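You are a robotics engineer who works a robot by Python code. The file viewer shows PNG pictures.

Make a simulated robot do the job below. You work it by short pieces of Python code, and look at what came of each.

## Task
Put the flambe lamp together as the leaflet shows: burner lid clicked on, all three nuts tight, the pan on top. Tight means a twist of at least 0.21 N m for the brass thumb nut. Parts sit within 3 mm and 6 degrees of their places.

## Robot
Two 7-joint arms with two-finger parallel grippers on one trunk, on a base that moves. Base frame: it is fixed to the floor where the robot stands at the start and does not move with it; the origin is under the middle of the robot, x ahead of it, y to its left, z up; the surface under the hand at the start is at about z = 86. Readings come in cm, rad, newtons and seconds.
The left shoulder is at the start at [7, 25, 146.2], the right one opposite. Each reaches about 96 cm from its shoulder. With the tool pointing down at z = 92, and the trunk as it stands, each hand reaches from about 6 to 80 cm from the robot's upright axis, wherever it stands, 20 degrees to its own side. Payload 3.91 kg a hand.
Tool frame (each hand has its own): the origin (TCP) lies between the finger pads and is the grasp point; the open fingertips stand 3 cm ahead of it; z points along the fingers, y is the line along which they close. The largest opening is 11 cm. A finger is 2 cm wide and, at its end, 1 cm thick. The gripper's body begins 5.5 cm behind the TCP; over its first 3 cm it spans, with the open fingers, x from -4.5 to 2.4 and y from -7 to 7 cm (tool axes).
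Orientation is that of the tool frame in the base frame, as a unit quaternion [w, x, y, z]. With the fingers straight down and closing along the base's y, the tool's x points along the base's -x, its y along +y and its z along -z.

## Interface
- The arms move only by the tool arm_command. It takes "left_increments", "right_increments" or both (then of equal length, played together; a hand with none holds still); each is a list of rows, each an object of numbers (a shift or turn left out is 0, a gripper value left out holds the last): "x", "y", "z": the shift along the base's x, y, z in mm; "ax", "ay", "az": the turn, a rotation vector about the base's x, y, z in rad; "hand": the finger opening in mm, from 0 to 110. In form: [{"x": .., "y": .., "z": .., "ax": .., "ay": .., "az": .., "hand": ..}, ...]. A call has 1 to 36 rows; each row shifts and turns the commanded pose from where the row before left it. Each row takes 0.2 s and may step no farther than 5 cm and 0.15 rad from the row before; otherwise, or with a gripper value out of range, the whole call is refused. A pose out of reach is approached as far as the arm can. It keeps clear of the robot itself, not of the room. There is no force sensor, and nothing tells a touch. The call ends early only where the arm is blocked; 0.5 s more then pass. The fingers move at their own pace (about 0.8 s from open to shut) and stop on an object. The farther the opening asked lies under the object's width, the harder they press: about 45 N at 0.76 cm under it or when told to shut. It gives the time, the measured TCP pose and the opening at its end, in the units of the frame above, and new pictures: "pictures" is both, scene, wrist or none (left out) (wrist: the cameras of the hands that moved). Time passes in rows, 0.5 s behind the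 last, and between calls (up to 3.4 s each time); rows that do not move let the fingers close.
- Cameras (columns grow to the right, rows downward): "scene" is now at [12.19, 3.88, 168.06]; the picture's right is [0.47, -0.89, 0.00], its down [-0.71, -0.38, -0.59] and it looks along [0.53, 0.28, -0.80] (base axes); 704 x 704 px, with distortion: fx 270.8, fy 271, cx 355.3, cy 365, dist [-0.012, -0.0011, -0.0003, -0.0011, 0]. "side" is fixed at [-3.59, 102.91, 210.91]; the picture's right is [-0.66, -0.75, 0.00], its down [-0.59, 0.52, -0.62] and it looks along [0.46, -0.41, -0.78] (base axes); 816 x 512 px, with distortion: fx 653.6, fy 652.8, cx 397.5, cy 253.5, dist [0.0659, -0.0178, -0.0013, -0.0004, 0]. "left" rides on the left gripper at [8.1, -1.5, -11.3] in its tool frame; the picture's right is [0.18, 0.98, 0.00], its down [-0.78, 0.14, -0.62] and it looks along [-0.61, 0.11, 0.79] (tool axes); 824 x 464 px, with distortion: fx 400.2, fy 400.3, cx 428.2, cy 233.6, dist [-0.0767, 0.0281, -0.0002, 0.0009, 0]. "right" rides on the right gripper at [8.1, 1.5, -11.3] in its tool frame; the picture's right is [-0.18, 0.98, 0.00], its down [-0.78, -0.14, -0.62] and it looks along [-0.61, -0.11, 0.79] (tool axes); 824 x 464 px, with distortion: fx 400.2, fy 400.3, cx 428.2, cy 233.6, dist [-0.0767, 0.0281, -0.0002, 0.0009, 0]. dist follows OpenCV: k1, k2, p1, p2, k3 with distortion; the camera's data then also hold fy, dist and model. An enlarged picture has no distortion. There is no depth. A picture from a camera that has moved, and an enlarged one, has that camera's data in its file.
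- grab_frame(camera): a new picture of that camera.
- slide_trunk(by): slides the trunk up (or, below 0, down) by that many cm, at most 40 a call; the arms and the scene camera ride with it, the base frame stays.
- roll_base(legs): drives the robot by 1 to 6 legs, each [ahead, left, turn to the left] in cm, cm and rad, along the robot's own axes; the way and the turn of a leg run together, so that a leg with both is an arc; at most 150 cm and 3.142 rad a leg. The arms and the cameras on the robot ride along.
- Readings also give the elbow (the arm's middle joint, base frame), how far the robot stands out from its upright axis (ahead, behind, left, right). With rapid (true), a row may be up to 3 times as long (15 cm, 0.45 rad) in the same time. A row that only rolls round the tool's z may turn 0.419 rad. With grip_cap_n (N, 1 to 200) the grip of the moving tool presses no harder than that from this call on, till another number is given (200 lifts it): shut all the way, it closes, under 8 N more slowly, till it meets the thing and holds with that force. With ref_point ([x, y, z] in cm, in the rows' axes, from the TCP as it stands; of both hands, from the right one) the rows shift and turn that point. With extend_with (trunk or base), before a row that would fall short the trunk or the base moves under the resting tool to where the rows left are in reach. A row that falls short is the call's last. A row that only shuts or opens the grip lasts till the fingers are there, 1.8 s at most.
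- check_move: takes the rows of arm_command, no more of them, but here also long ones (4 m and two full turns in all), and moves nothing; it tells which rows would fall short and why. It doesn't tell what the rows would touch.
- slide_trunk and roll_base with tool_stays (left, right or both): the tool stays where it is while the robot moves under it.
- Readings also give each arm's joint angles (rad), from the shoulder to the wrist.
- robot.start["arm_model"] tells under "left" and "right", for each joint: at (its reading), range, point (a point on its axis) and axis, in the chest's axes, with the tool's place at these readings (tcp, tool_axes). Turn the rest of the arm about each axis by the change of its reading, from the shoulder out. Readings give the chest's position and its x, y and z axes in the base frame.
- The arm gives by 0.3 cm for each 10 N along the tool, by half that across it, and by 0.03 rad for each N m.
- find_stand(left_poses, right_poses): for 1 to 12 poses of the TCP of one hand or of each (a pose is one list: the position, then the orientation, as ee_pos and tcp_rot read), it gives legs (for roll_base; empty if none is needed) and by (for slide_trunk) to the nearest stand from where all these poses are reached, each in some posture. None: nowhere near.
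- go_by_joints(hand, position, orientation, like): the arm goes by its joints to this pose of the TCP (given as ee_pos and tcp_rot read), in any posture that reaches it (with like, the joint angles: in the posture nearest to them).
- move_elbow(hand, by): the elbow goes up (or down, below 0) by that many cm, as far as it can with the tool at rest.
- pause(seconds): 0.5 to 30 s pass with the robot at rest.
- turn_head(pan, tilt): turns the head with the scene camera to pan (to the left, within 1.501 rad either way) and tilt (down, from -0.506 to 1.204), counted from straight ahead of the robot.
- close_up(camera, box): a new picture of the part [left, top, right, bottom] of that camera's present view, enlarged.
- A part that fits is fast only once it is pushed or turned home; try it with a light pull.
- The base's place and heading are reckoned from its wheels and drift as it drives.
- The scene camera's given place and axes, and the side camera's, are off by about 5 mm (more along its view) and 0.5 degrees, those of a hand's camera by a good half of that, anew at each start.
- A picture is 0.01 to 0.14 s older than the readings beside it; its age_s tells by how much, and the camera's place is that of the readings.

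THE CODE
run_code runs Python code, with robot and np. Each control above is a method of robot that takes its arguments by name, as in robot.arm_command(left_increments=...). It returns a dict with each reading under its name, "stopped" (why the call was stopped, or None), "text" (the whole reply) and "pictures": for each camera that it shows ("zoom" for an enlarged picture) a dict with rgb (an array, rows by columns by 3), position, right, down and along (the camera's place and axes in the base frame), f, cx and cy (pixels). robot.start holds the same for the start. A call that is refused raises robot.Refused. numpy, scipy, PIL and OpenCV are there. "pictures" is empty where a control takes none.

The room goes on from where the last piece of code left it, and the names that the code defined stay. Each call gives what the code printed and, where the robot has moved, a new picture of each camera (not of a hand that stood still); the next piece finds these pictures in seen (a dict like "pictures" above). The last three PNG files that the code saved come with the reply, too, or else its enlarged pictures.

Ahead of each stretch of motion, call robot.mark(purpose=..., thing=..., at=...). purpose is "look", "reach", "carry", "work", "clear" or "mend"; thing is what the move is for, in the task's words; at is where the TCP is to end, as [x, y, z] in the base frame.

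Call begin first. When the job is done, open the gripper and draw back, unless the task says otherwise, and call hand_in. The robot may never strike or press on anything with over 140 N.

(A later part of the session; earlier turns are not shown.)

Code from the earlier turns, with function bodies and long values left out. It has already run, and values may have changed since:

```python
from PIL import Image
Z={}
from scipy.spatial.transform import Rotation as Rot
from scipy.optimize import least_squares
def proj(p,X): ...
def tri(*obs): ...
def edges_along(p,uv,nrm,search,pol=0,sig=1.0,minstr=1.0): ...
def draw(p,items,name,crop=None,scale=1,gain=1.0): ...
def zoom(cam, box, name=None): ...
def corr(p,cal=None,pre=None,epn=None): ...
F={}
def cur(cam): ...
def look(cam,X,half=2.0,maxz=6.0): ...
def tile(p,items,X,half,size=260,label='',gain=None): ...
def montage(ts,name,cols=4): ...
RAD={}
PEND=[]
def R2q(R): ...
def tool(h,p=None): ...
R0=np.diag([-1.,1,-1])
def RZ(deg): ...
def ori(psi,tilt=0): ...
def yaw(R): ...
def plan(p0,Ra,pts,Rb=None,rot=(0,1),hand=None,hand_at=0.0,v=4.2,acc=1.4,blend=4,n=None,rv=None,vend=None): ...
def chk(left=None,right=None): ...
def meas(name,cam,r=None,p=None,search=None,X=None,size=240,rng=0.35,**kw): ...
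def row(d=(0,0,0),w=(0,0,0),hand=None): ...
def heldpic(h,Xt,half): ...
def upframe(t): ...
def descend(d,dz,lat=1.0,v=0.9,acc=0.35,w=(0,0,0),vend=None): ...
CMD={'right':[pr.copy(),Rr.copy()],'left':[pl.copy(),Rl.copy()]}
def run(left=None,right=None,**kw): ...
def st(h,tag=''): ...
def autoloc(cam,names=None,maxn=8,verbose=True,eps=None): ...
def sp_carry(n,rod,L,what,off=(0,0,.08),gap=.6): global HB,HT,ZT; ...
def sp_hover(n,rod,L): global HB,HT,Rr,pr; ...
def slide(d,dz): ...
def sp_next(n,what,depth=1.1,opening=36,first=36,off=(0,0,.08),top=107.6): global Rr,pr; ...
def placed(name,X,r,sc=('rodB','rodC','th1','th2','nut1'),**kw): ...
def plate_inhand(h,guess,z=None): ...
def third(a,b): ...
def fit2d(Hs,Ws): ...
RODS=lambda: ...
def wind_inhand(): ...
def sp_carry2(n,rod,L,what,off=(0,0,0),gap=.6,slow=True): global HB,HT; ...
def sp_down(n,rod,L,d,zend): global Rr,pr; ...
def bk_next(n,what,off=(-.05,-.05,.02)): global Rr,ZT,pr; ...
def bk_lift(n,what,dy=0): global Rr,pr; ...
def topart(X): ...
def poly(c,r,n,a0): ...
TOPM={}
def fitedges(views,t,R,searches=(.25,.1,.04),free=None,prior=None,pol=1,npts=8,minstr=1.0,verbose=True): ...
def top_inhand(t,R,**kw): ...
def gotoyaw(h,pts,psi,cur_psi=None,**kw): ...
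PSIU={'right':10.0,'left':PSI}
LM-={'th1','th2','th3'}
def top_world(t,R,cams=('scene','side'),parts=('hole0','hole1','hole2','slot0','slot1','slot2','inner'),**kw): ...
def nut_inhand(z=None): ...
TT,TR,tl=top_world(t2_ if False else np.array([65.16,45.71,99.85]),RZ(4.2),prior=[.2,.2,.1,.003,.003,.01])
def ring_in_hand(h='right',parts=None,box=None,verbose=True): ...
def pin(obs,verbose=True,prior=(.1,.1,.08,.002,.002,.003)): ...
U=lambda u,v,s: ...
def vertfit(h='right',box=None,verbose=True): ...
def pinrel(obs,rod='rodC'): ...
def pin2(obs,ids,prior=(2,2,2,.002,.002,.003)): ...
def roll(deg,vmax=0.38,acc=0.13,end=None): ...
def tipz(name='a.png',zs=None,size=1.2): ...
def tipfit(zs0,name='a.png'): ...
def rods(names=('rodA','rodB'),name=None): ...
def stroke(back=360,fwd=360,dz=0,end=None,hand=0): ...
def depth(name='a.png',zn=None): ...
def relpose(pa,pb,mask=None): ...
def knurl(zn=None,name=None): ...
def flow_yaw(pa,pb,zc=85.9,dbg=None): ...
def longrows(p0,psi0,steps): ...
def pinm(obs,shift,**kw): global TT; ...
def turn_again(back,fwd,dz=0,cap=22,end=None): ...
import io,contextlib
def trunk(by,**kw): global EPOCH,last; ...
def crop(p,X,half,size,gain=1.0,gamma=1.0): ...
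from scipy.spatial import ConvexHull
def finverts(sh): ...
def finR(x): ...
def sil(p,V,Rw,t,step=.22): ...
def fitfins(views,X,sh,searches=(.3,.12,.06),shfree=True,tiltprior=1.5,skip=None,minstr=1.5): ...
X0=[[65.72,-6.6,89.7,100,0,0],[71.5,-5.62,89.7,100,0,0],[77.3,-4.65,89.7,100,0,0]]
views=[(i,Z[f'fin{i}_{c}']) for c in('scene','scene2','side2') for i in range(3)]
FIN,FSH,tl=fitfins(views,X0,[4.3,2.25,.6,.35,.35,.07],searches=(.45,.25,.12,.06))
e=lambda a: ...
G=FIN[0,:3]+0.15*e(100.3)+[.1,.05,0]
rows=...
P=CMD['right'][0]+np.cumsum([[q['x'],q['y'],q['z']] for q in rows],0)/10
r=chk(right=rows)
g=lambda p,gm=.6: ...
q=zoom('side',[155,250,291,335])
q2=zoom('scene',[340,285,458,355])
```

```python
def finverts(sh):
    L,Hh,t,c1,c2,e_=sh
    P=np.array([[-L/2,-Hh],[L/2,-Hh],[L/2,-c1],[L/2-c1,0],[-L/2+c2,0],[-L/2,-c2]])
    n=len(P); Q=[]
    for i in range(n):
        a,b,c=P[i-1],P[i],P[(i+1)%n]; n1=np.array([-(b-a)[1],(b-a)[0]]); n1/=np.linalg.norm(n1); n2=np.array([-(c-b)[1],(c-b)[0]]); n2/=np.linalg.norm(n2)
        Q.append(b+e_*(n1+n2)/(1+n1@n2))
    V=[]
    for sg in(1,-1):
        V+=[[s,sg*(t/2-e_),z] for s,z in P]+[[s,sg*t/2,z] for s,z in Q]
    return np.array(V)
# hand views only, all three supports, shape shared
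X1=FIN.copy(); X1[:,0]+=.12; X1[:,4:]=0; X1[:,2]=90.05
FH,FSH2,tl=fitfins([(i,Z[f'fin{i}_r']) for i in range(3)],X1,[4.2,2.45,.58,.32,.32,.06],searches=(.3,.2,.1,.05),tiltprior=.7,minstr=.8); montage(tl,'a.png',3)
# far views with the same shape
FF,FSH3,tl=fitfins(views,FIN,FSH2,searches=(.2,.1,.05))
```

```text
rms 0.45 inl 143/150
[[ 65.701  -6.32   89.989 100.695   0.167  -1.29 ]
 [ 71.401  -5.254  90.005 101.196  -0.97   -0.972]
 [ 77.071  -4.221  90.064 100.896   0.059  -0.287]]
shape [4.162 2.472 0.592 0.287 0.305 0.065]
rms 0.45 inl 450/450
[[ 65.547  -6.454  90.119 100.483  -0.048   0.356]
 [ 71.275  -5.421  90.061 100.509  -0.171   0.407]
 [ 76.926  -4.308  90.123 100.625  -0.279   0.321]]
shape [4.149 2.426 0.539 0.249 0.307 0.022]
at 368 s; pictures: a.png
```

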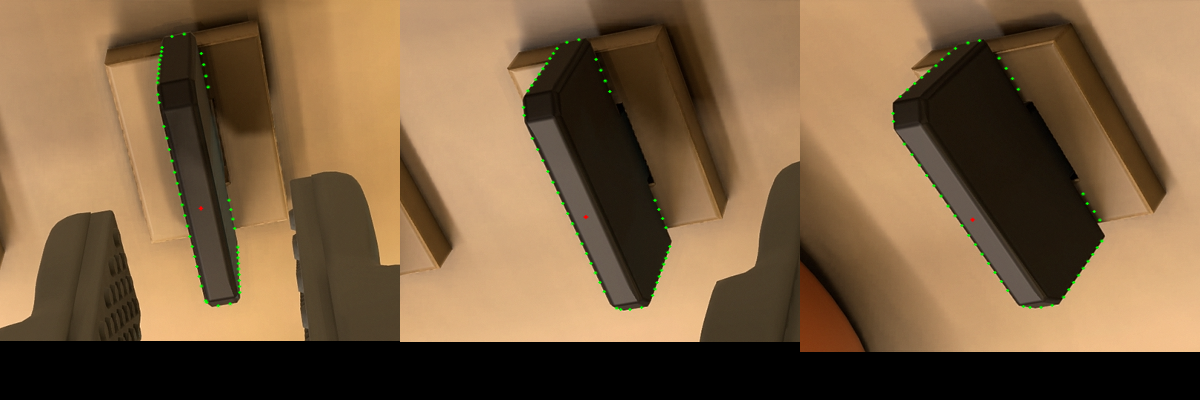

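```python
FSH=np.array([4.18,2.48,.595,.3,.3,.065])
FH,_,tl=fitfins([(i,Z[f'fin{i}_r']) for i in range(3)],FH,FSH,searches=(.1,.05),tiltprior=.3,minstr=.8,shfree=False)
Z['pan_r4']=corr(zoom('right',[0,130,400,420])); Z['pan_r4f']=corr(cur('right'))
p,R=tool('right'); print('fin in hand',R0@R.T@(FH[0,:3]-p), 'yaw diff',FH[0,3]-yaw(R))
def fin_skip(p,Lc): return (np.abs(Lc[:,0])<1.25)&(Lc[:,2]<-.3)
def fin_inhand(x0,name='a.png'):
    tp=upframe(heldpic('right',R0@(np.array(x0[:3])-[0,0,1.2]),2.5))
    X,_,tl=fitfins([(0,tp)],[x0],FSH,searches=(.2,.1,.05),tiltprior=.7,minstr=.5,shfree=False,skip=lambda p,Lc:(Lc[:,0]>-1.15)&(Lc[:,2]<-.35)|((np.abs(Lc[:,0])<1.6)&(np.abs(Lc[:,1])>.2)))
    draw(tp,[finverts(FSH)@finR(X[0]).T+X[0,:3]],name,scale=1.5,gain=1.5); return X[0]
d=FH[0,:3]-p; dz=-(d[2]+0.95)
rows=descend(d,dz,lat=1.2,w=[-.001,-.005,np.radians(FH[0,3]-yaw(R))*.8])+[row(),{'hand':0.}]
print(dz); r=chk(right=rows); run(right=rows,grip_cap_n=200); PSIU['right']=yaw(CMD['right'][1])
p,R=st('right','fin0 grip'); FI=fin_inhand([0,0,-.95,0,0,0])
```

```text
rms 0.50 inl 143/150
[[ 65.698  -6.282  89.945 100.666   0.114  -0.898]
 [ 71.418  -5.221  89.956 101.115  -1.008  -0.908]
 [ 77.107  -4.184  90.013 100.751  -0.049  -0.211]]
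shape [4.18  2.48  0.595 0.3   0.3   0.065]
fin in hand [-0.109 -0.17  -4.196] yaw diff 0.6783261044850519
3.2470571925514404
8 every row is in reach
t 370.1 rows 8 stopped None chest [12.66, 36.22, 136.35]
right tcp [65.547 -6.341 90.88 ] yaw 101.02 tilt [-1.4 -0.8] | act-cmd [-0.224 -0.029 -0.073] [-0.4  4.2  3.3] w 0.46 q [0.794, 1.337, -1.374, 1.738, 1.279, -1.051, -1.129]
rms 0.89 inl 24/27
[[  0.859  -0.746  -3.395 -13.2     0.042   0.099]]
shape [4.18  2.48  0.595 0.3   0.3   0.065]
at 370 s; pictures: scene, right, side, a.png
```

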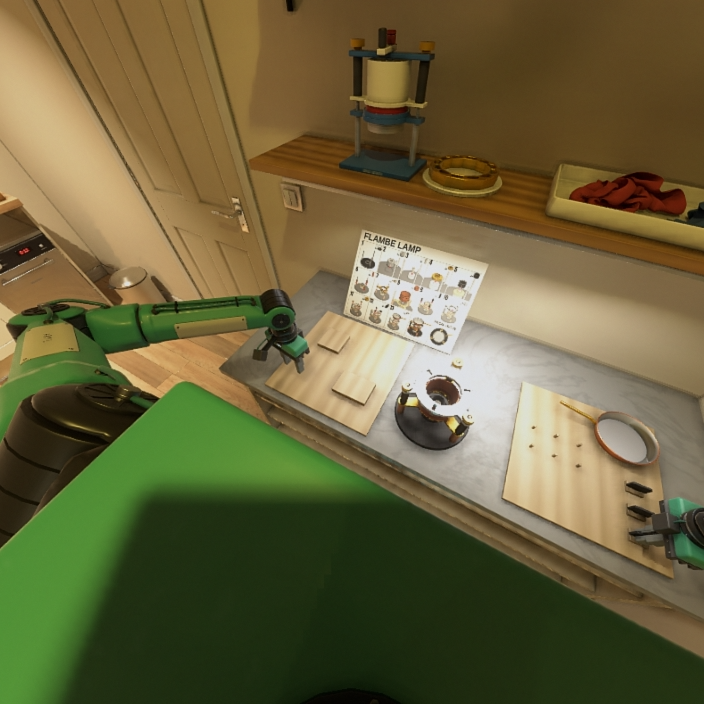

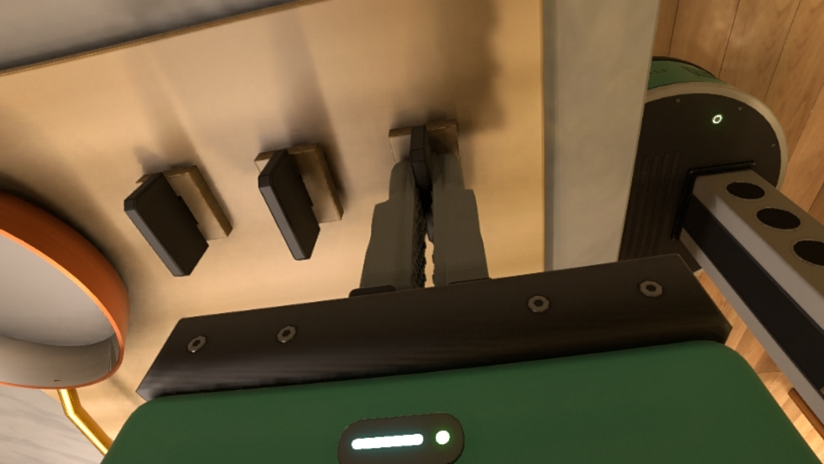

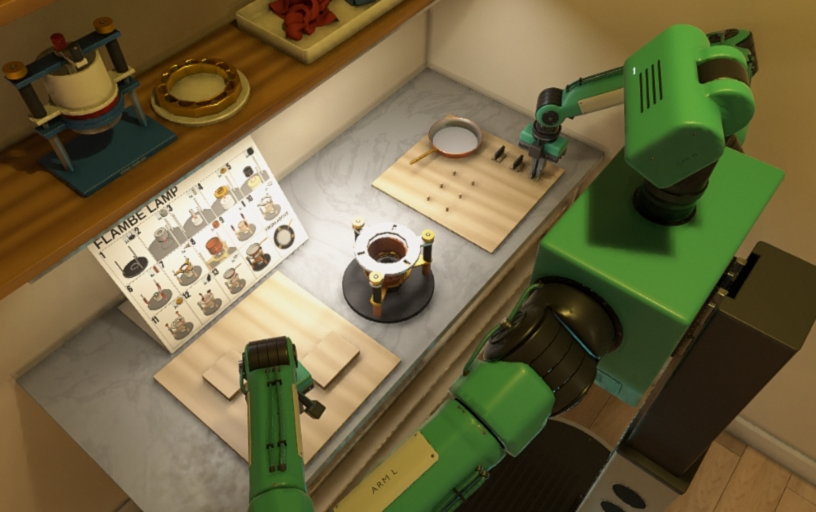

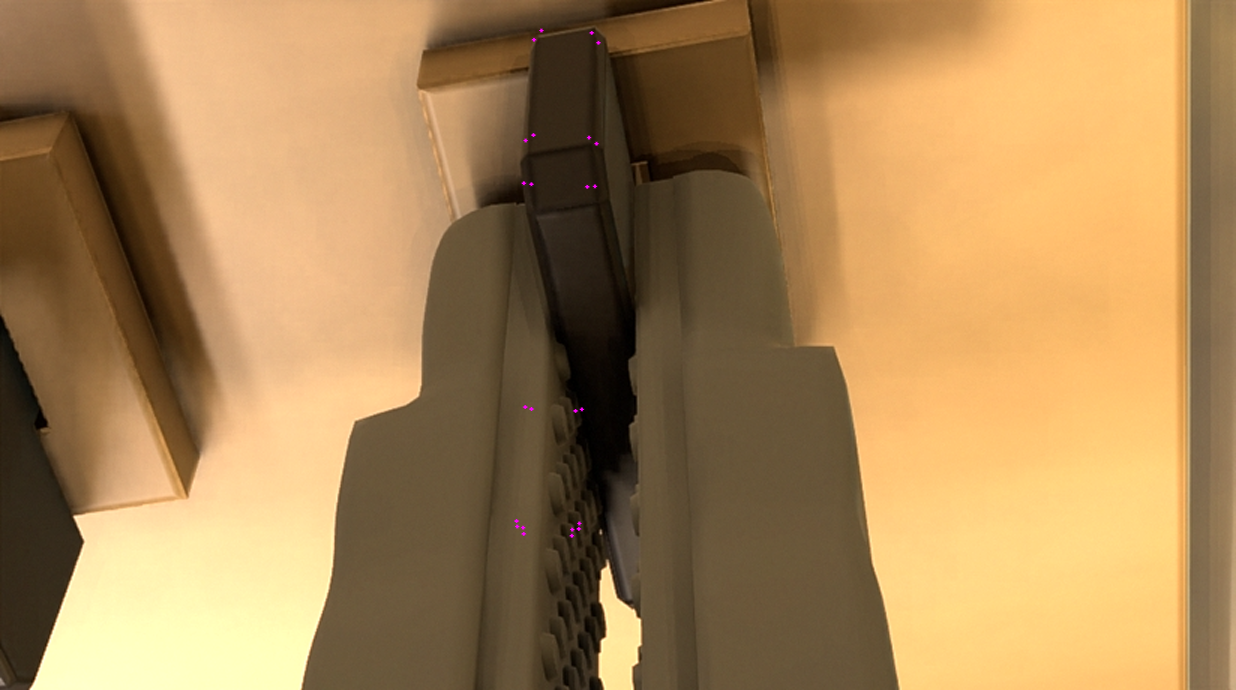

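```python
def fin_pts(tp,uvs,s=1.5):
    L,Hh,t,c,_,_=FSH; Lc=np.array([[-L/2,0,-Hh],[-L/2,0,-c],[-L/2+c,0,0],[L/2,0,-c]])[:len(uvs)]; uv=np.array([U(*q,s) for q in uvs])
    def res(x):
        W=Lc@finR([0,0,0,x[3],x[4],x[5]]).T+x[:3]; r=(proj(tp,W)-uv)/.8
        if len(uvs)>3: r[3,0]*=.05
        return np.r_[r.ravel(),(x[1]+.02)/.03,x[3]/.4,x[4]/.4,x[5]/.6,(x[2]+.95)/.15]
    sol=least_squares(res,[0,0,-.95,0,0,0]); print('in hand',sol.x,'res',res(sol.x).round(1),'sd',np.sqrt(np.diag(np.linalg.inv(sol.jac.T@sol.jac))).round(3)); return sol.x
tp=upframe(heldpic('right',R0@np.array([0,0,-2.15]),2.5))
FI=fin_pts(tp,[(568,33),(560,150.5),(568.5,208.5),(645,604)])
draw(tp,[finverts(FSH)@finR(FI).T+FI[:3]],'a.png',scale=1.5,gain=1.5)
for i in(1,2): Z[f'fin{i}_r2']=look('right',FH[i,:3]-[0,0,1.2],2.6)
X2,_,tl=fitfins([(i-1,Z[f'fin{i}_r2']) for i in(1,2)],FH[1:],FSH,searches=(.25,.1,.05),tiltprior=.3,minstr=.8,shfree=False)
sh_=(X2[:,:3]-FH[1:,:3]).mean(0); print('by neighbours',R0@R.T@(FH[0,:3]+sh_-p))
```

```text
in hand [-0.046 -0.024 -1.059  0.037  0.072 -0.713] res [-0.3 -0.6  0.6  0.7 -0.4 -0.2  0.6  0.1 -0.1  0.1  0.2 -1.2 -0.7] sd [0.021 0.014 0.041 0.353 0.229 0.224]
rms 0.50 inl 99/100
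[[ 71.272  -5.321  89.805 101.51   -1.175  -1.08 ]
 [ 76.923  -4.322  89.917 100.808  -0.166  -0.078]]
shape [4.18  2.48  0.595 0.3   0.3   0.065]
by neighbours [-0.055  0.027 -1.059]
at 370 s; pictures: a.png
```

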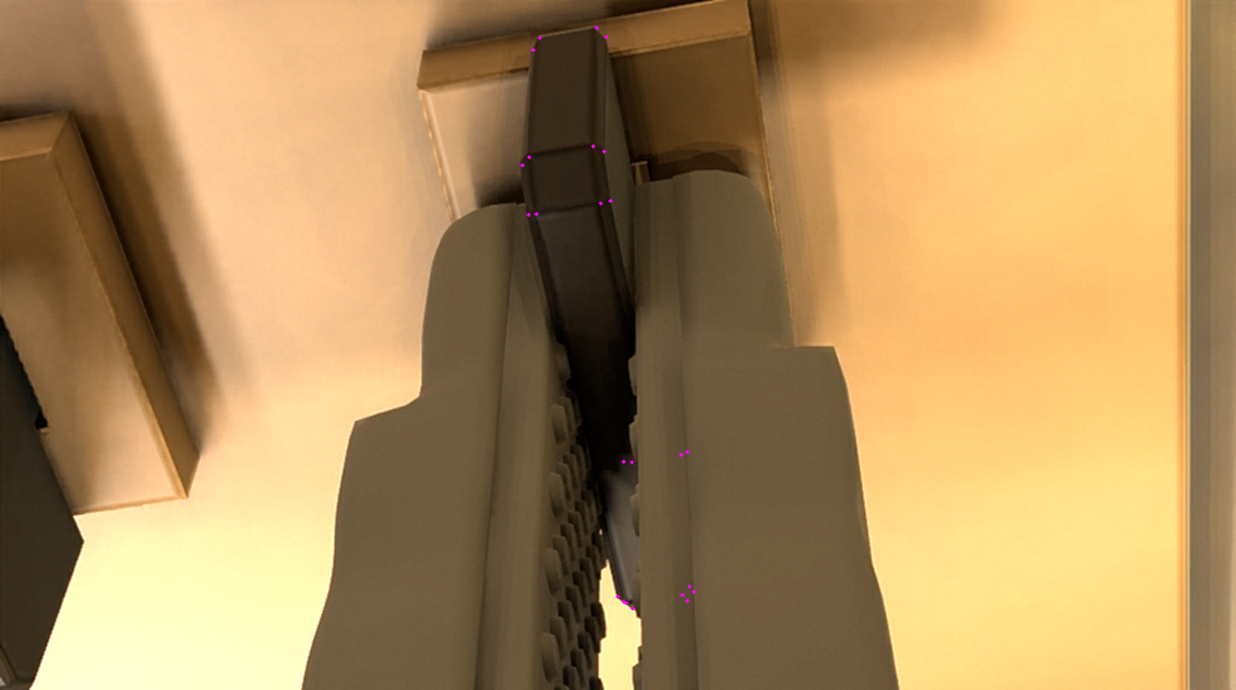

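```python
PEND.clear(); NUT={}
for nm,X in(('nutA',[74.285,46.41,101.33]),('nutB',[59.906,53.305,101.33]),('nutC',[61.161,37.379,101.33])):
    with contextlib.redirect_stdout(io.StringIO()): fs=[meas(nm,c,r=1.4,X=X,size=240) for c in('side','scene')]
    NUT[nm]=np.mean([q['c'] for q in fs],0); print(nm,[q['c'] for q in fs],tri(*[(q['p'],q['uv']) for q in fs]))
PEND.clear()
t_,R_,tl=top_world(TT,TR,parts=('slot0','slot1','slot2','inner')); print(t_-TT)
cn=np.mean(list(NUT.values()),0); print('nut centre',cn,[np.degrees(np.arctan2(*(v-cn)[1::-1])) for v in NUT.values()])
t2,R2,tl2=top_world(TT,TR,parts=('slot0','slot1','slot2'),prior=[1,1,.01,.0005,.0005,.1],cams=('side',))
t3,R3,tl3=top_world(TT,TR,parts=('slot0','slot1','slot2'),prior=[1,1,.01,.0005,.0005,.1],cams=('scene',))
tl=[]
for c in('side','scene'):
    for k in range(3):
        S=TT+5.9*e(4.4+60+120*k); q=look(c,S,1.5); tl.append(tile(q,[np.array([a for a,b in TOPM[f'slot{k}']])@R_.T+t_],S,1.3,330))
montage(tl,'a.png',3)
```

```text
nutA [array([ 74.268,  46.41 , 101.33 ]), array([ 74.29 ,  46.404, 101.33 ])] (array([ 74.279,  46.406, 101.33 ]), [0.01, 0.01])
nutB [array([ 59.891,  53.31 , 101.33 ]), array([ 59.908,  53.276, 101.33 ])] (array([ 59.929,  53.285, 101.282]), [0.01, 0.01])
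nutC [array([ 61.133,  37.4  , 101.33 ]), array([ 61.151,  37.381, 101.33 ])] (array([ 61.159,  37.381, 101.303]), [0.01, 0.01])
fit t [65.172 45.659 99.84 ] rot(deg) [0.092 0.133 4.504] inliers 183/192 rms 0.90
[-0.017 -0.021  0.012]
nut centre [ 65.107  45.697 101.33 ] [np.float64(4.428092886563623), np.float64(124.43211964309772), np.float64(-115.51852735099618)]
fit t [65.158 45.66  99.827] rot(deg) [0.019 0.01  4.476] inliers 44/48 rms 0.93
fit t [65.186 45.658 99.827] rot(deg) [0.014 0.011 4.5  ] inliers 48/48 rms 0.73
at 370 s; pictures: a.png
```

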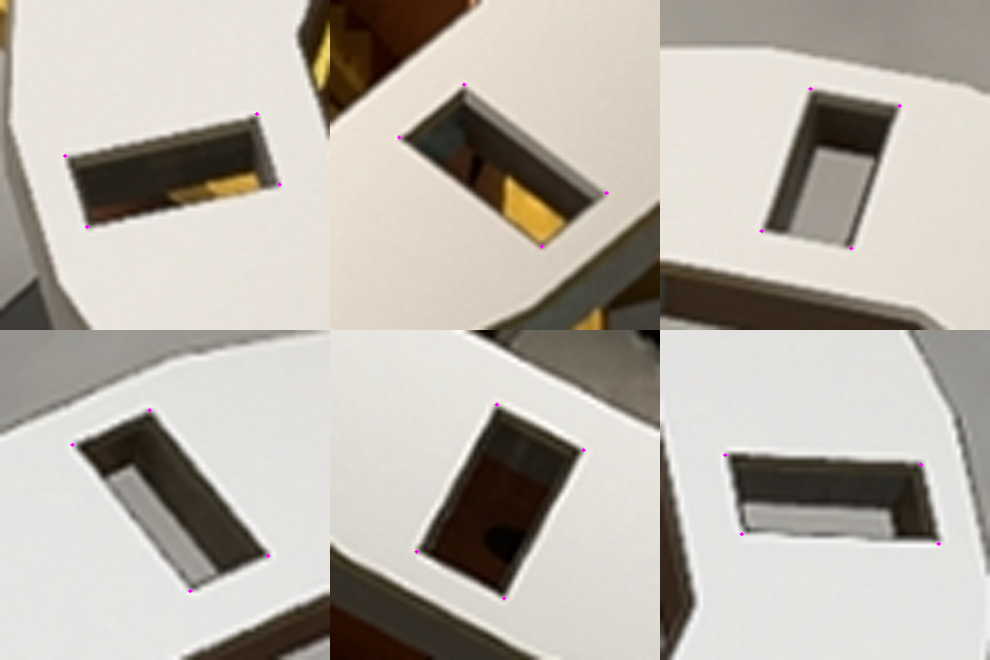

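```python
TT=np.array([65.172,45.659,99.83]); TR=RZ(4.49)
pts0=np.array([a+(b-a)*u for k in TOPM for a,b in TOPM[k] for u in(0,.33,.66)])@TR.T+TT
for k,v in NUT.items(): F[k]=v.copy(); RAD[k]=1.4
LM.clear(); LM.update(NUT)
SL=[TT+5.9*e(64.49+120*k) for k in range(3)]
def carry_fin(k,psi,FI,mid):
    p0=CMD['right'][0]; T=SL[k]-RZ(psi)@np.array([FI[0],FI[1],0])+[.12,.03,0]; z=99.83+.55+.72+2.48-FI[2]
    rows=plan(np.zeros(3),np.eye(3),[[0,0,1.3]],v=1.2,acc=.6)[:0]
    rows=gotoyaw('right',[[p0[0],p0[1],p0[2]+8],mid,[T[0],T[1],107.2],[T[0],T[1],z]],psi,blend=4,v=3.8,acc=0.9,vend=(1.3,0.8),rot=(0.12,.88))
    P=p0+np.cumsum([[q['x'],q['y'],q['z']] for q in rows],0)/10; print(P[:3],P[-8:])
    return rows
robot.mark(purpose='carry',thing='first pan support',at=[SL[0][0],SL[0][1],103.4])
rows=carry_fin(0,64.49,FI,[67,30,107.2]); r=chk(right=rows)
if 'every row' in r['text']:
    run(right=rows); p,R=st('right','fin0 over slot')
    tp=upframe(heldpic('right',R0@np.array([0,0,-2.15]),2.5))
    draw(tp,[finverts(FSH)@finR(FI).T+FI[:3],(pts0-p)@R@R0],'a.png',scale=1.5,gain=1.0)
```

```text
[[65.771 -6.312 91.433]
 [65.771 -6.312 92.768]
 [65.771 -6.311 94.963]] [[ 67.296  37.489 107.2  ]
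 [ 67.442  41.198 107.2  ]
 [ 67.587  44.865 107.2  ]
 [ 67.706  47.876 107.174]
 [ 67.788  49.971 106.728]
 [ 67.825  50.904 105.872]
 [ 67.832  51.066 105.106]
 [ 67.832  51.066 104.639]]
23 every row is in reach
t 375.2 rows 23 stopped None chest [12.96, 36.57, 136.21]
right tcp [ 67.764  51.091 104.587] yaw 64.71 tilt [ 1.6 -7.4] | act-cmd [-0.067  0.026 -0.052] [ 5.4 -3.9  3.8] w 0.45 q [1.166, 0.168, -1.358, 1.503, 1.15, -1.667, 0.314]
at 375 s; pictures: scene, right, side, a.png
```

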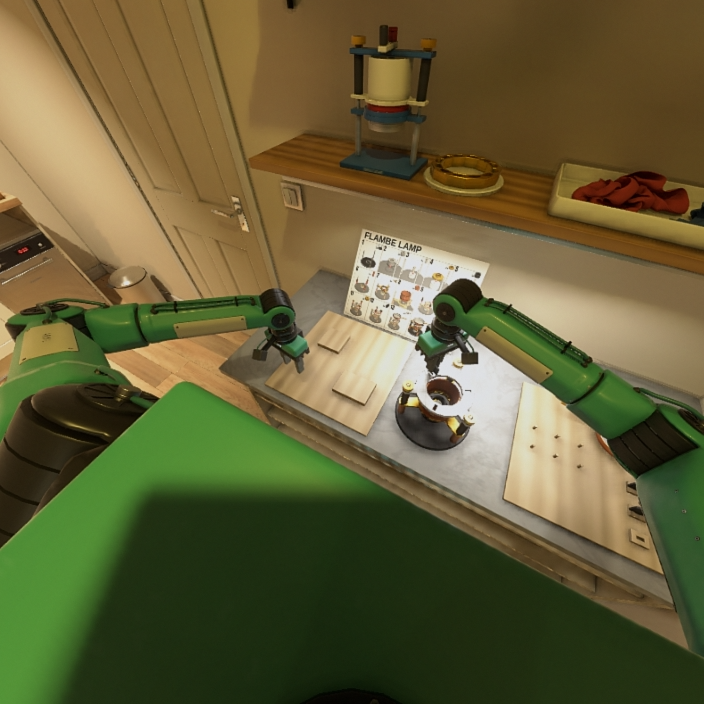

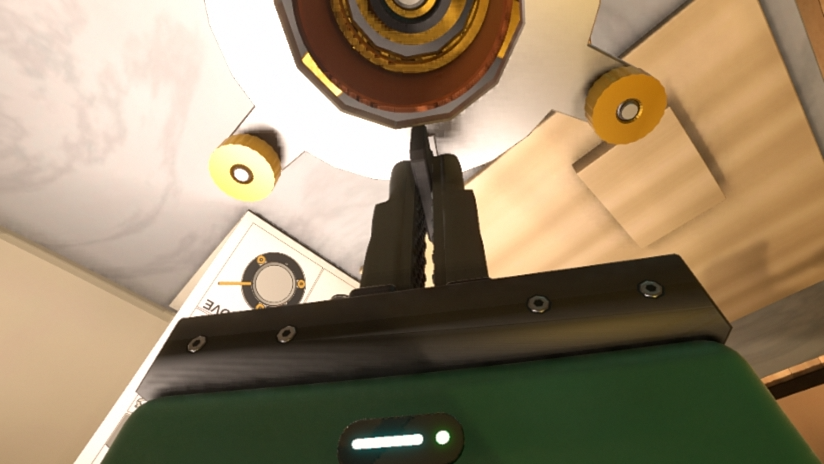

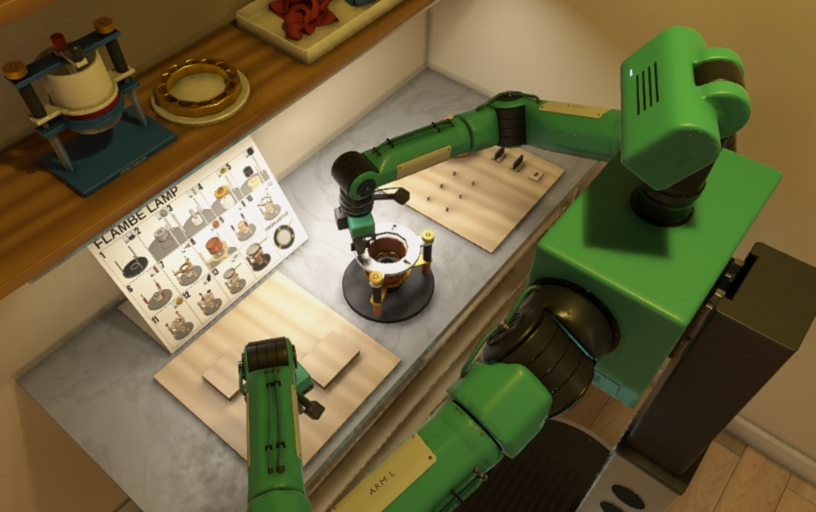

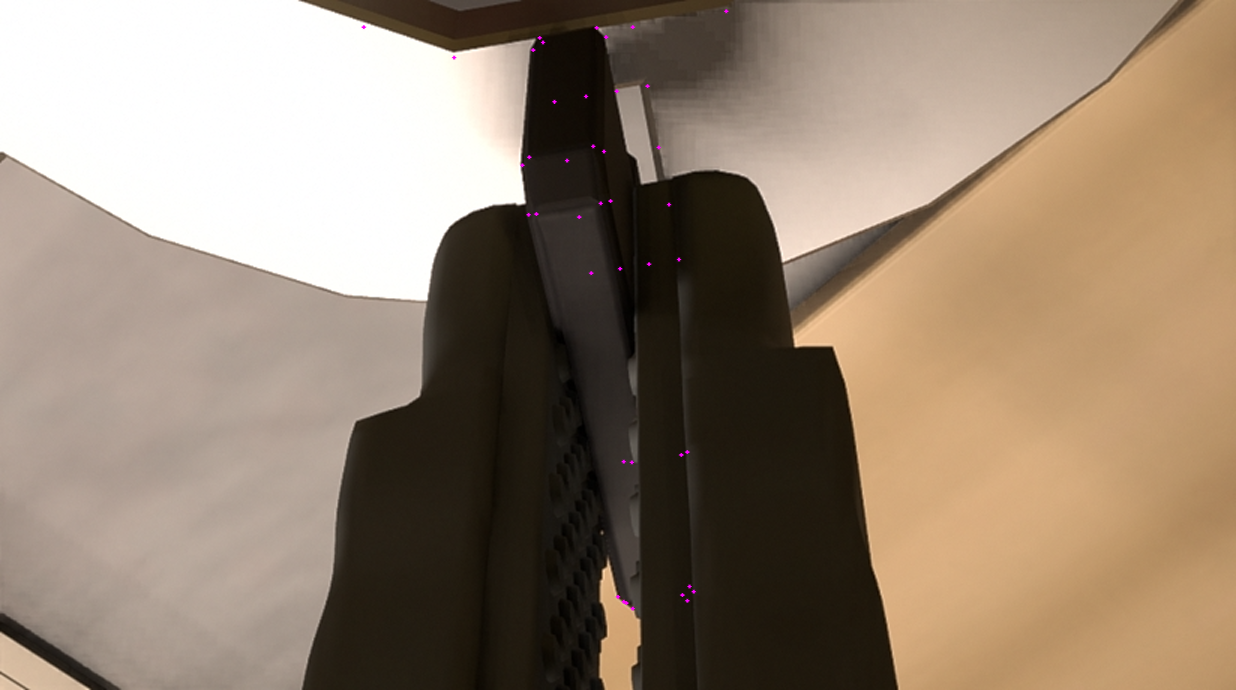

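```python
def fin_align(k,FI,name='a.png'):
    ts=autoloc('right',list(NUT))
    p,R=st('right','resected'); tab=p+R@R0@(FI[:3]+[0,0,-2.48-.7]); d=SL[k]-tab
    Rg=ori(64.49+120*k if k<2 else PSI2); w=Rot.from_matrix(Rg@R.T).as_rotvec()
    print('tab to slot',d,'turn',(w*1000).round(1))
    tp=upframe(heldpic('right',R0@np.array([-.6,0,-3]),1.6))
    draw(tp,[finverts(FSH)@finR(FI).T+FI[:3],(pts0-p)@R@R0],name,scale=1.2,gain=1.0)
    tl=[]
    for c in('side','scene'):
        q=look(c,SL[k]+[0,0,1],2.6); tl.append(tile(q,[(finverts(FSH)@finR(FI).T+FI[:3])@(R@R0).T+p],SL[k]+[0,0,1.2],2.4,500,gain=1.5))
    montage(tl,'b.png',2)
    return d,w
PSI2=-55.51
d,w=fin_align(0,FI)
Z['leaf_above']=zoom('right',[190,205,400,323]); Image.fromarray(Z['leaf_above']['rgb']).save('c.png')
```

```text
resect right [ 0.006  0.062 -0.052] [ 0.359  0.02  -0.112] sd [0.028 0.024 0.014] {'nutB': 0.2, 'nutA': 0.1}
right tcp [ 67.771  51.111 104.669] yaw 64.70 tilt [ 2.  -7.6] | act-cmd [-0.061  0.046  0.031] [ 5.7 -4.1  3.7] w 0.45 q [1.166, 0.168, -1.358, 1.503, 1.15, -1.667, 0.314]
tab to slot [-0.091 -0.084 -0.601] turn [-1.9  7.6 -3.7]
at 375 s; pictures: a.png, b.png, c.png
```

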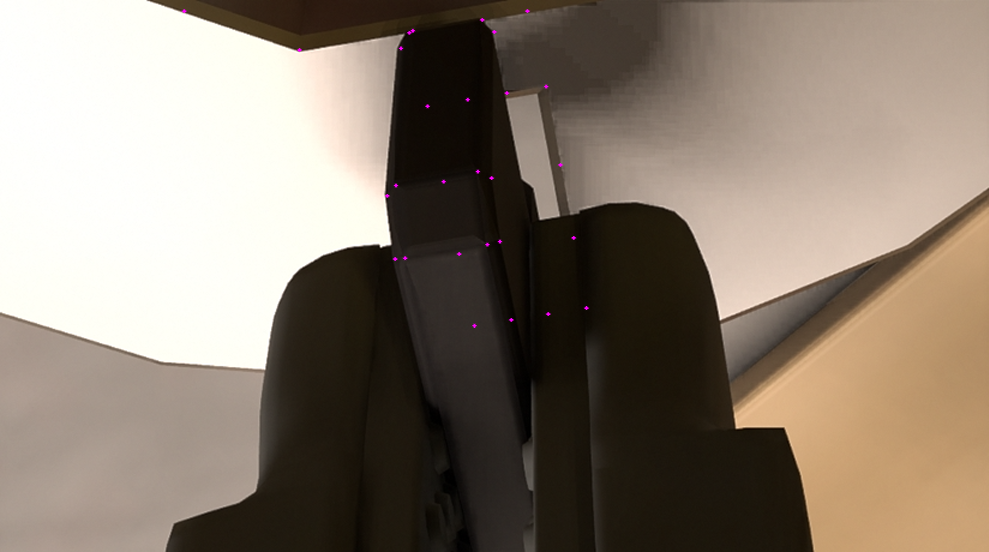

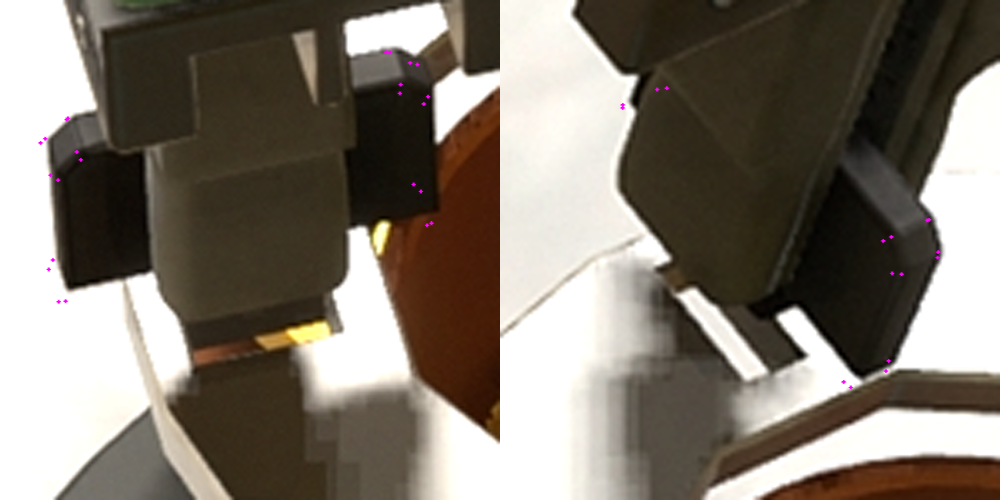

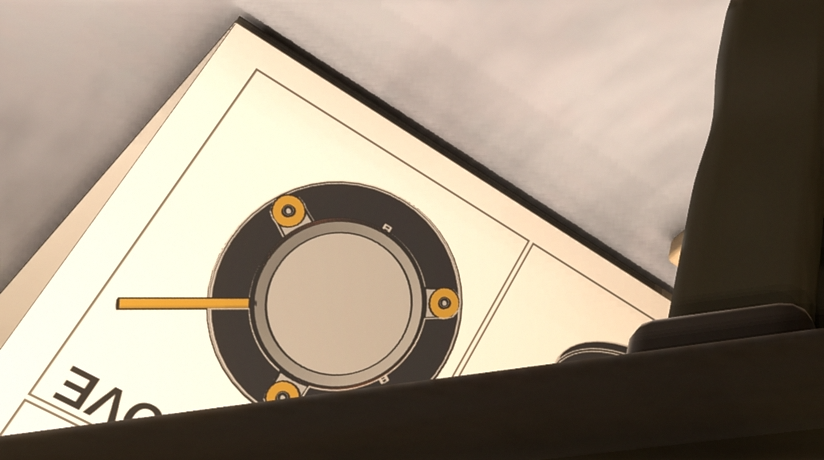

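```python
rows=descend([-.04,-.047,0],1.5,lat=0.3,v=0.36,acc=0.14,w=w*[1,1,.8])
run(right=rows); PSIU['right']=yaw(CMD['right'][1])
d,w=fin_align(0,FI)
```

```text
t 376.9 rows 7 stopped None chest [12.96, 36.55, 136.22]
resect right [ 0.032 -0.012 -0.025] [-0.144 -0.21  -0.311] sd [0.027 0.022 0.013] {'nutB': 0.1, 'nutA': 0.1}
right tcp [ 67.704  51.14  103.188] yaw 64.15 tilt [-5.8 -2.6] | act-cmd [-0.087  0.121  0.049] [-0.1 -6.7 -3. ] w 0.45 q [1.148, 0.162, -1.368, 1.482, 1.136, -1.655, 0.312]
tab to slot [-0.003 -0.08   0.881] turn [5.8 2.6 5.9]
at 377 s; pictures: scene, right, side, a.png, b.png
```

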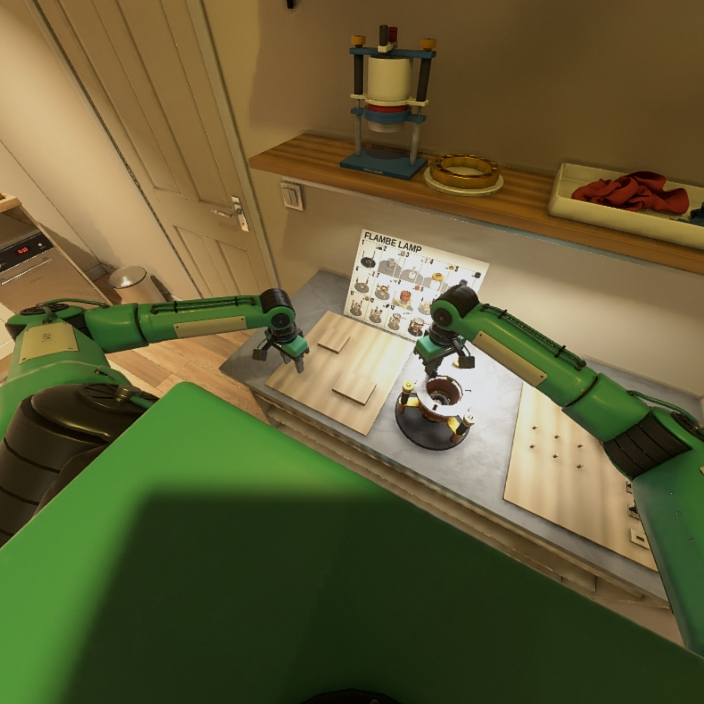

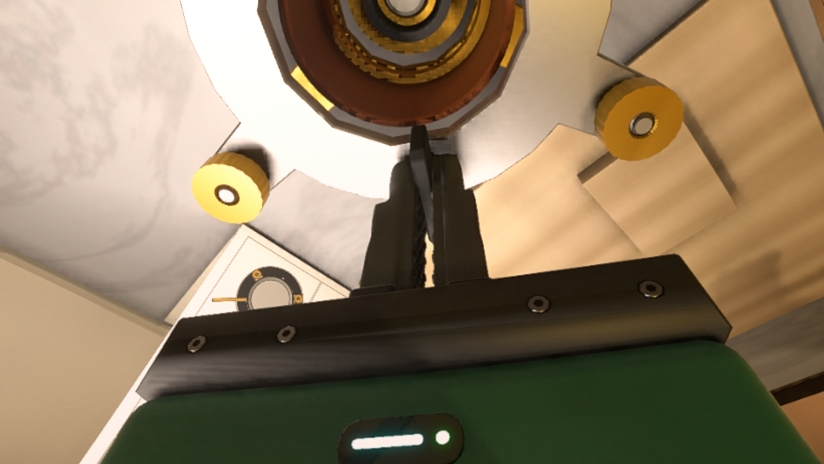

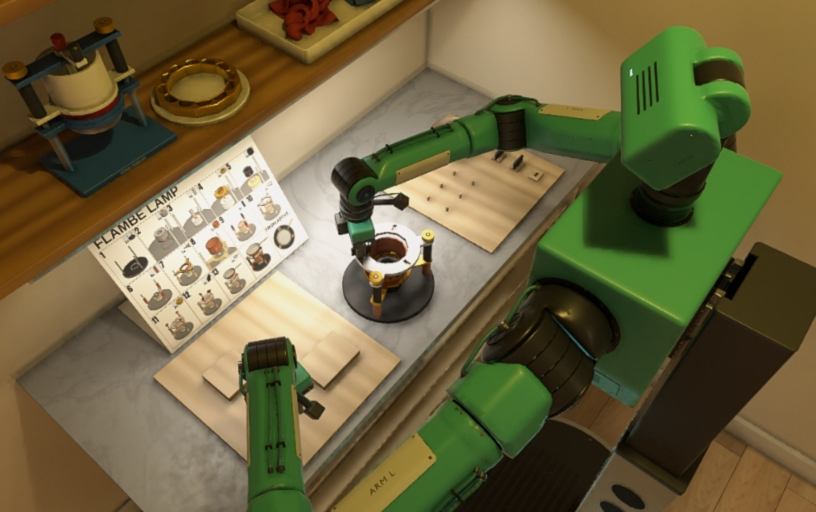

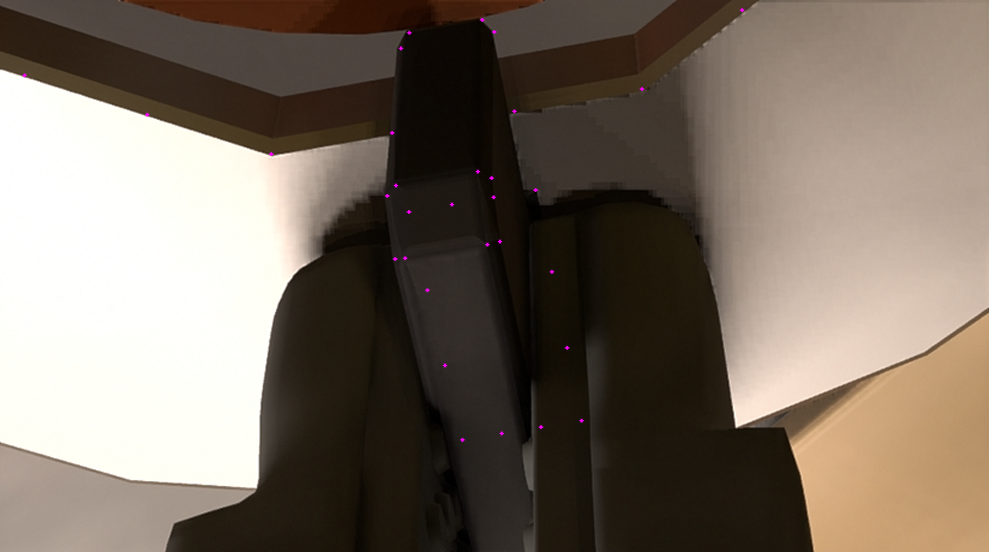

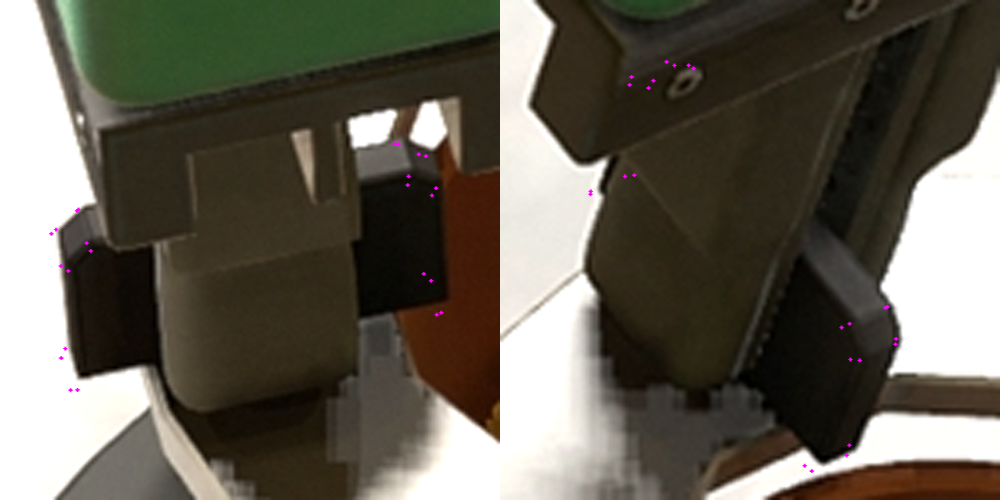

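```python
def level(h='right',psi=None):
    """rotation that brings the commanded pose upright again"""
    Rc=CMD[h][1]; return Rot.from_matrix(ori(yaw(Rc))@Rc.T).as_rotvec()
def leave_and_fetch(i,psi_next,opening=26):
    run(right=[row([0,0,-.12]),row(),{'hand':float(opening)}],quiet=True)
    p0=CMD['right'][0]; G=FH[i,:3]+[.05,-.03,0]; w0=level()
    robot.mark(purpose='reach',thing='next pan support',at=[G[0],G[1],91.0])
    rows=gotoyaw('right',[[p0[0],p0[1],107.6],[(p0[0]+G[0])/2,30,106.5],[G[0],G[1],100.5],[G[0],G[1],94.2]],psi_next,blend=3.5,vend=(1.5,1.0),rot=(0.1,.85))
    P=p0+np.cumsum([[q['x'],q['y'],q['z']] for q in rows],0)/10; print(P[:5])
    k=len(rows)-2; wv=RZ(psi_next-yaw(CMD['right'][1]))@w0; rows[k]['ax']+=float(wv[0]); rows[k]['ay']+=float(wv[1])
    r=chk(right=rows)
    if 'every row' in r['text']: run(right=rows)
    return st('right','fin hover')
robot.mark(purpose='clear',thing='first pan support',at=[SL[0][0],SL[0][1],107.5])
p,R=leave_and_fetch(1,100.8)
def fin_on(k,sh=None,name='b.png',psi=None,shfree=False):
    x0=[*(SL[k]+[0,0,2.35]),64.49+120*k,0,0]
    vs=[(0,look(c,SL[k]+[0,0,1.1],2.6)) for c in('side','scene')]
    tl=[tile(q,[finverts(sh if sh is not None else FSH)@finR(x0).T+x0[:3]],SL[k]+[0,0,1.1],2.4,500,gain=1.5) for _,q in vs]; montage(tl,name,2); return vs
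vs=fin_on(0,[4.18,2.35,.595,.3,.3,.065])
```

```text
[[ 67.792  51.019 103.723]
 [ 67.814  50.765 105.705]
 [ 68.04   48.174 107.417]
 [ 68.393  44.137 107.24 ]
 [ 68.747  40.098 107.028]]
20 every row is in reach
t 383.6 rows 20 stopped None chest [12.82, 36.26, 135.9]
right tcp [71.238 -5.351 94.131] yaw 100.74 tilt [1.2 1.9] | act-cmd [-0.23  -0.101 -0.069] [ 1.2  1.9 -1.1] w 2.58 q [0.906, 1.264, -1.339, 1.642, 1.339, -1.182, -1.182]
at 384 s; pictures: scene, right, side, b.png
```

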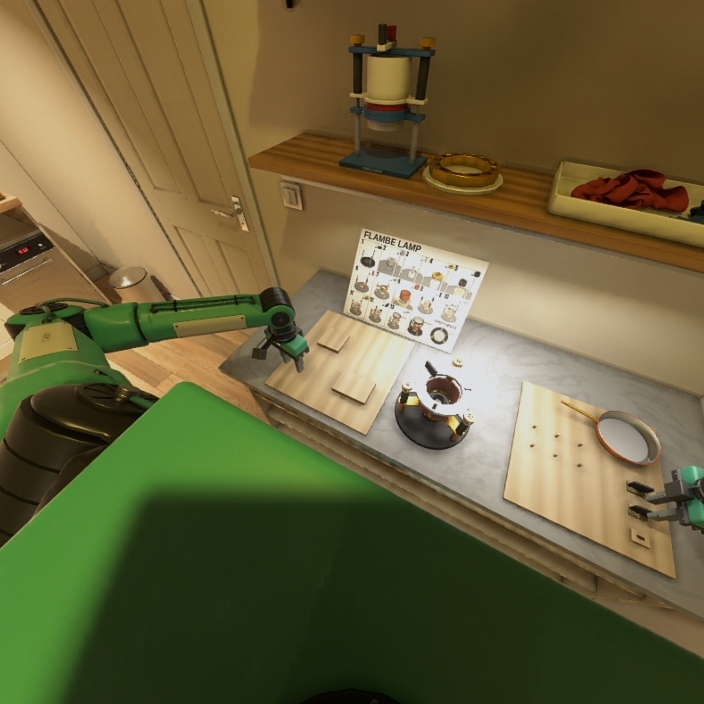

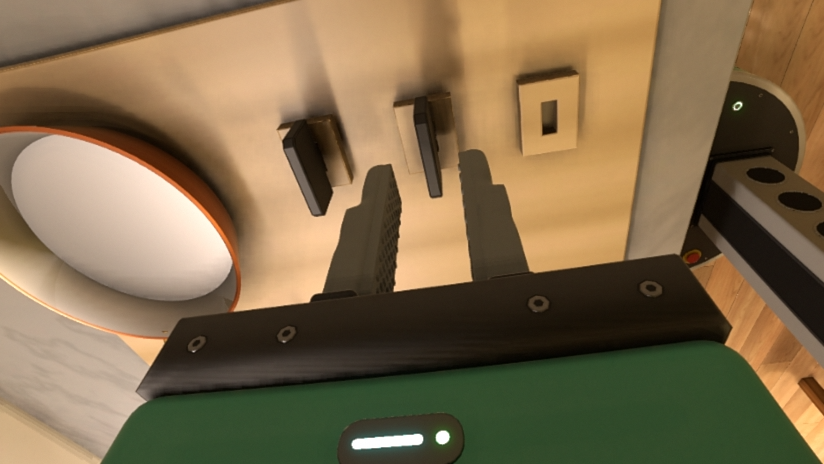

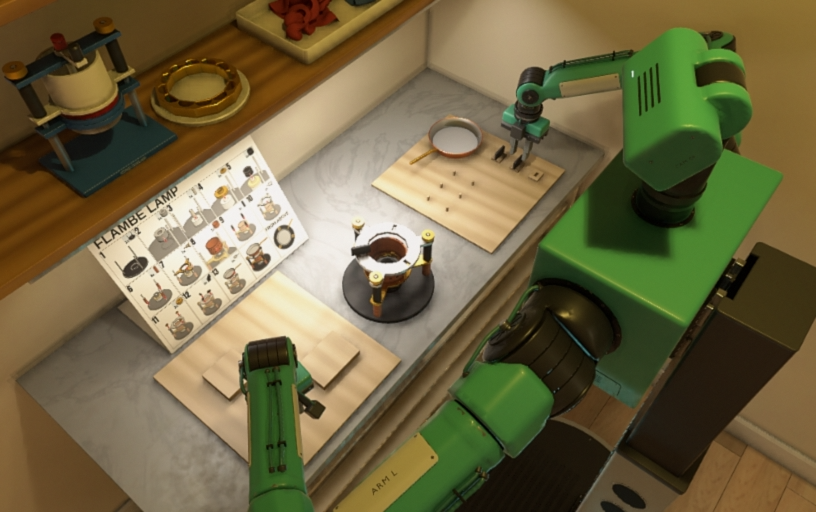

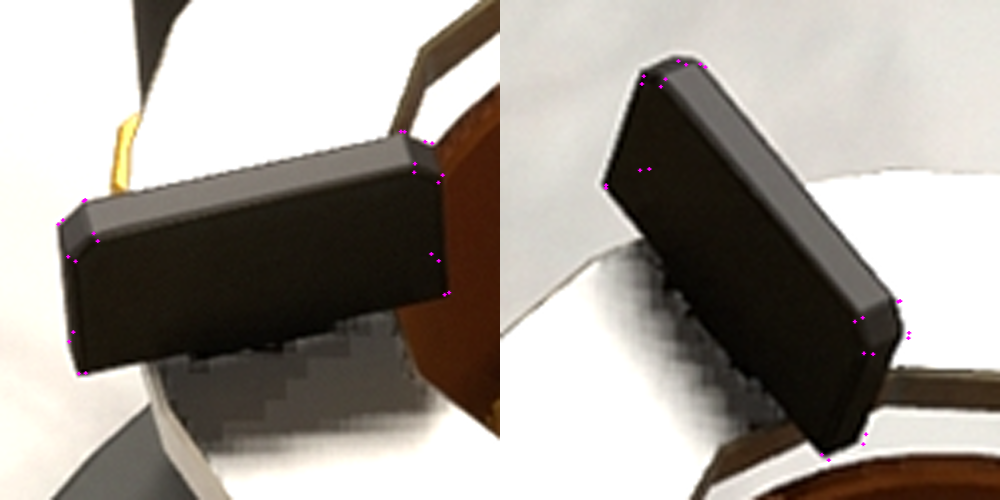

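```python
Xs,shs,tl=fitfins(vs,[[*(SL[0]+[0,0,2.35]),64.49,0,0]],[4.15,2.35,.595,.3,.3,.065],searches=(.12,.06),tiltprior=1,minstr=1.0); print('off slot',Xs[0,:3]-SL[0])
for i in(1,2): Z[f'fin{i}_r3']=look('right',FH[i,:3]-[.2,0.1,1.2],2.6)
Z['pan_r5']=corr(zoom('right',[0,110,300,350])); Z['pan_r5f']=corr(cur('right'))
for sh in ([4.1,2.4,.595,.3,.3,.065],[4.1,2.35,.59,.3,.3,.065],[4.0,2.3,.58,.3,.3,.06],[4.2,2.4,.6,.3,.3,.06]):
    X2,_,tl=fitfins([(i-1,Z[f'fin{i}_r3']) for i in(1,2)],FH[1:]-[.18,.1,0,0,0,0],sh,searches=(.25,.1,.05),tiltprior=.3,minstr=.8,shfree=False)
```

```text
rms 0.59 inl 99/100
[[ 67.67   51.029 102.231  64.191  -0.117   0.04 ]]
shape [4.162 2.354 0.638 0.266 0.295 0.081]
off slot [-0.043  0.045  2.401]
rms 0.62 inl 91/94
[[ 71.229  -5.607  90.175 100.697  -0.051  -0.141]
 [ 76.834  -4.559  90.172 101.056  -0.911  -0.611]]
shape [4.1   2.4   0.595 0.3   0.3   0.065]
rms 0.60 inl 88/91
[[ 71.231  -5.642  90.232 100.683   0.062  -0.084]
 [ 76.818  -4.584  90.223 100.857  -0.395  -0.171]]
shape [4.1   2.35  0.59  0.3   0.3   0.065]
rms 0.75 inl 87/91
[[ 71.231  -5.835  90.604 100.631  -0.024  -0.068]
 [ 76.685  -4.803  90.589 100.746  -0.442  -0.188]]
shape [4.   2.3  0.58 0.3  0.3  0.06]
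rms 0.62 inl 95/100
[[ 71.231  -5.444  89.851 100.681   0.185  -0.095]
 [ 76.958  -4.354  89.833 100.766  -0.205  -0.064]]
shape [4.2  2.4  0.6  0.3  0.3  0.06]
at 384 s; pictures: 1315_zoom.png, 1316_zoom.png, 1317_zoom.png
```

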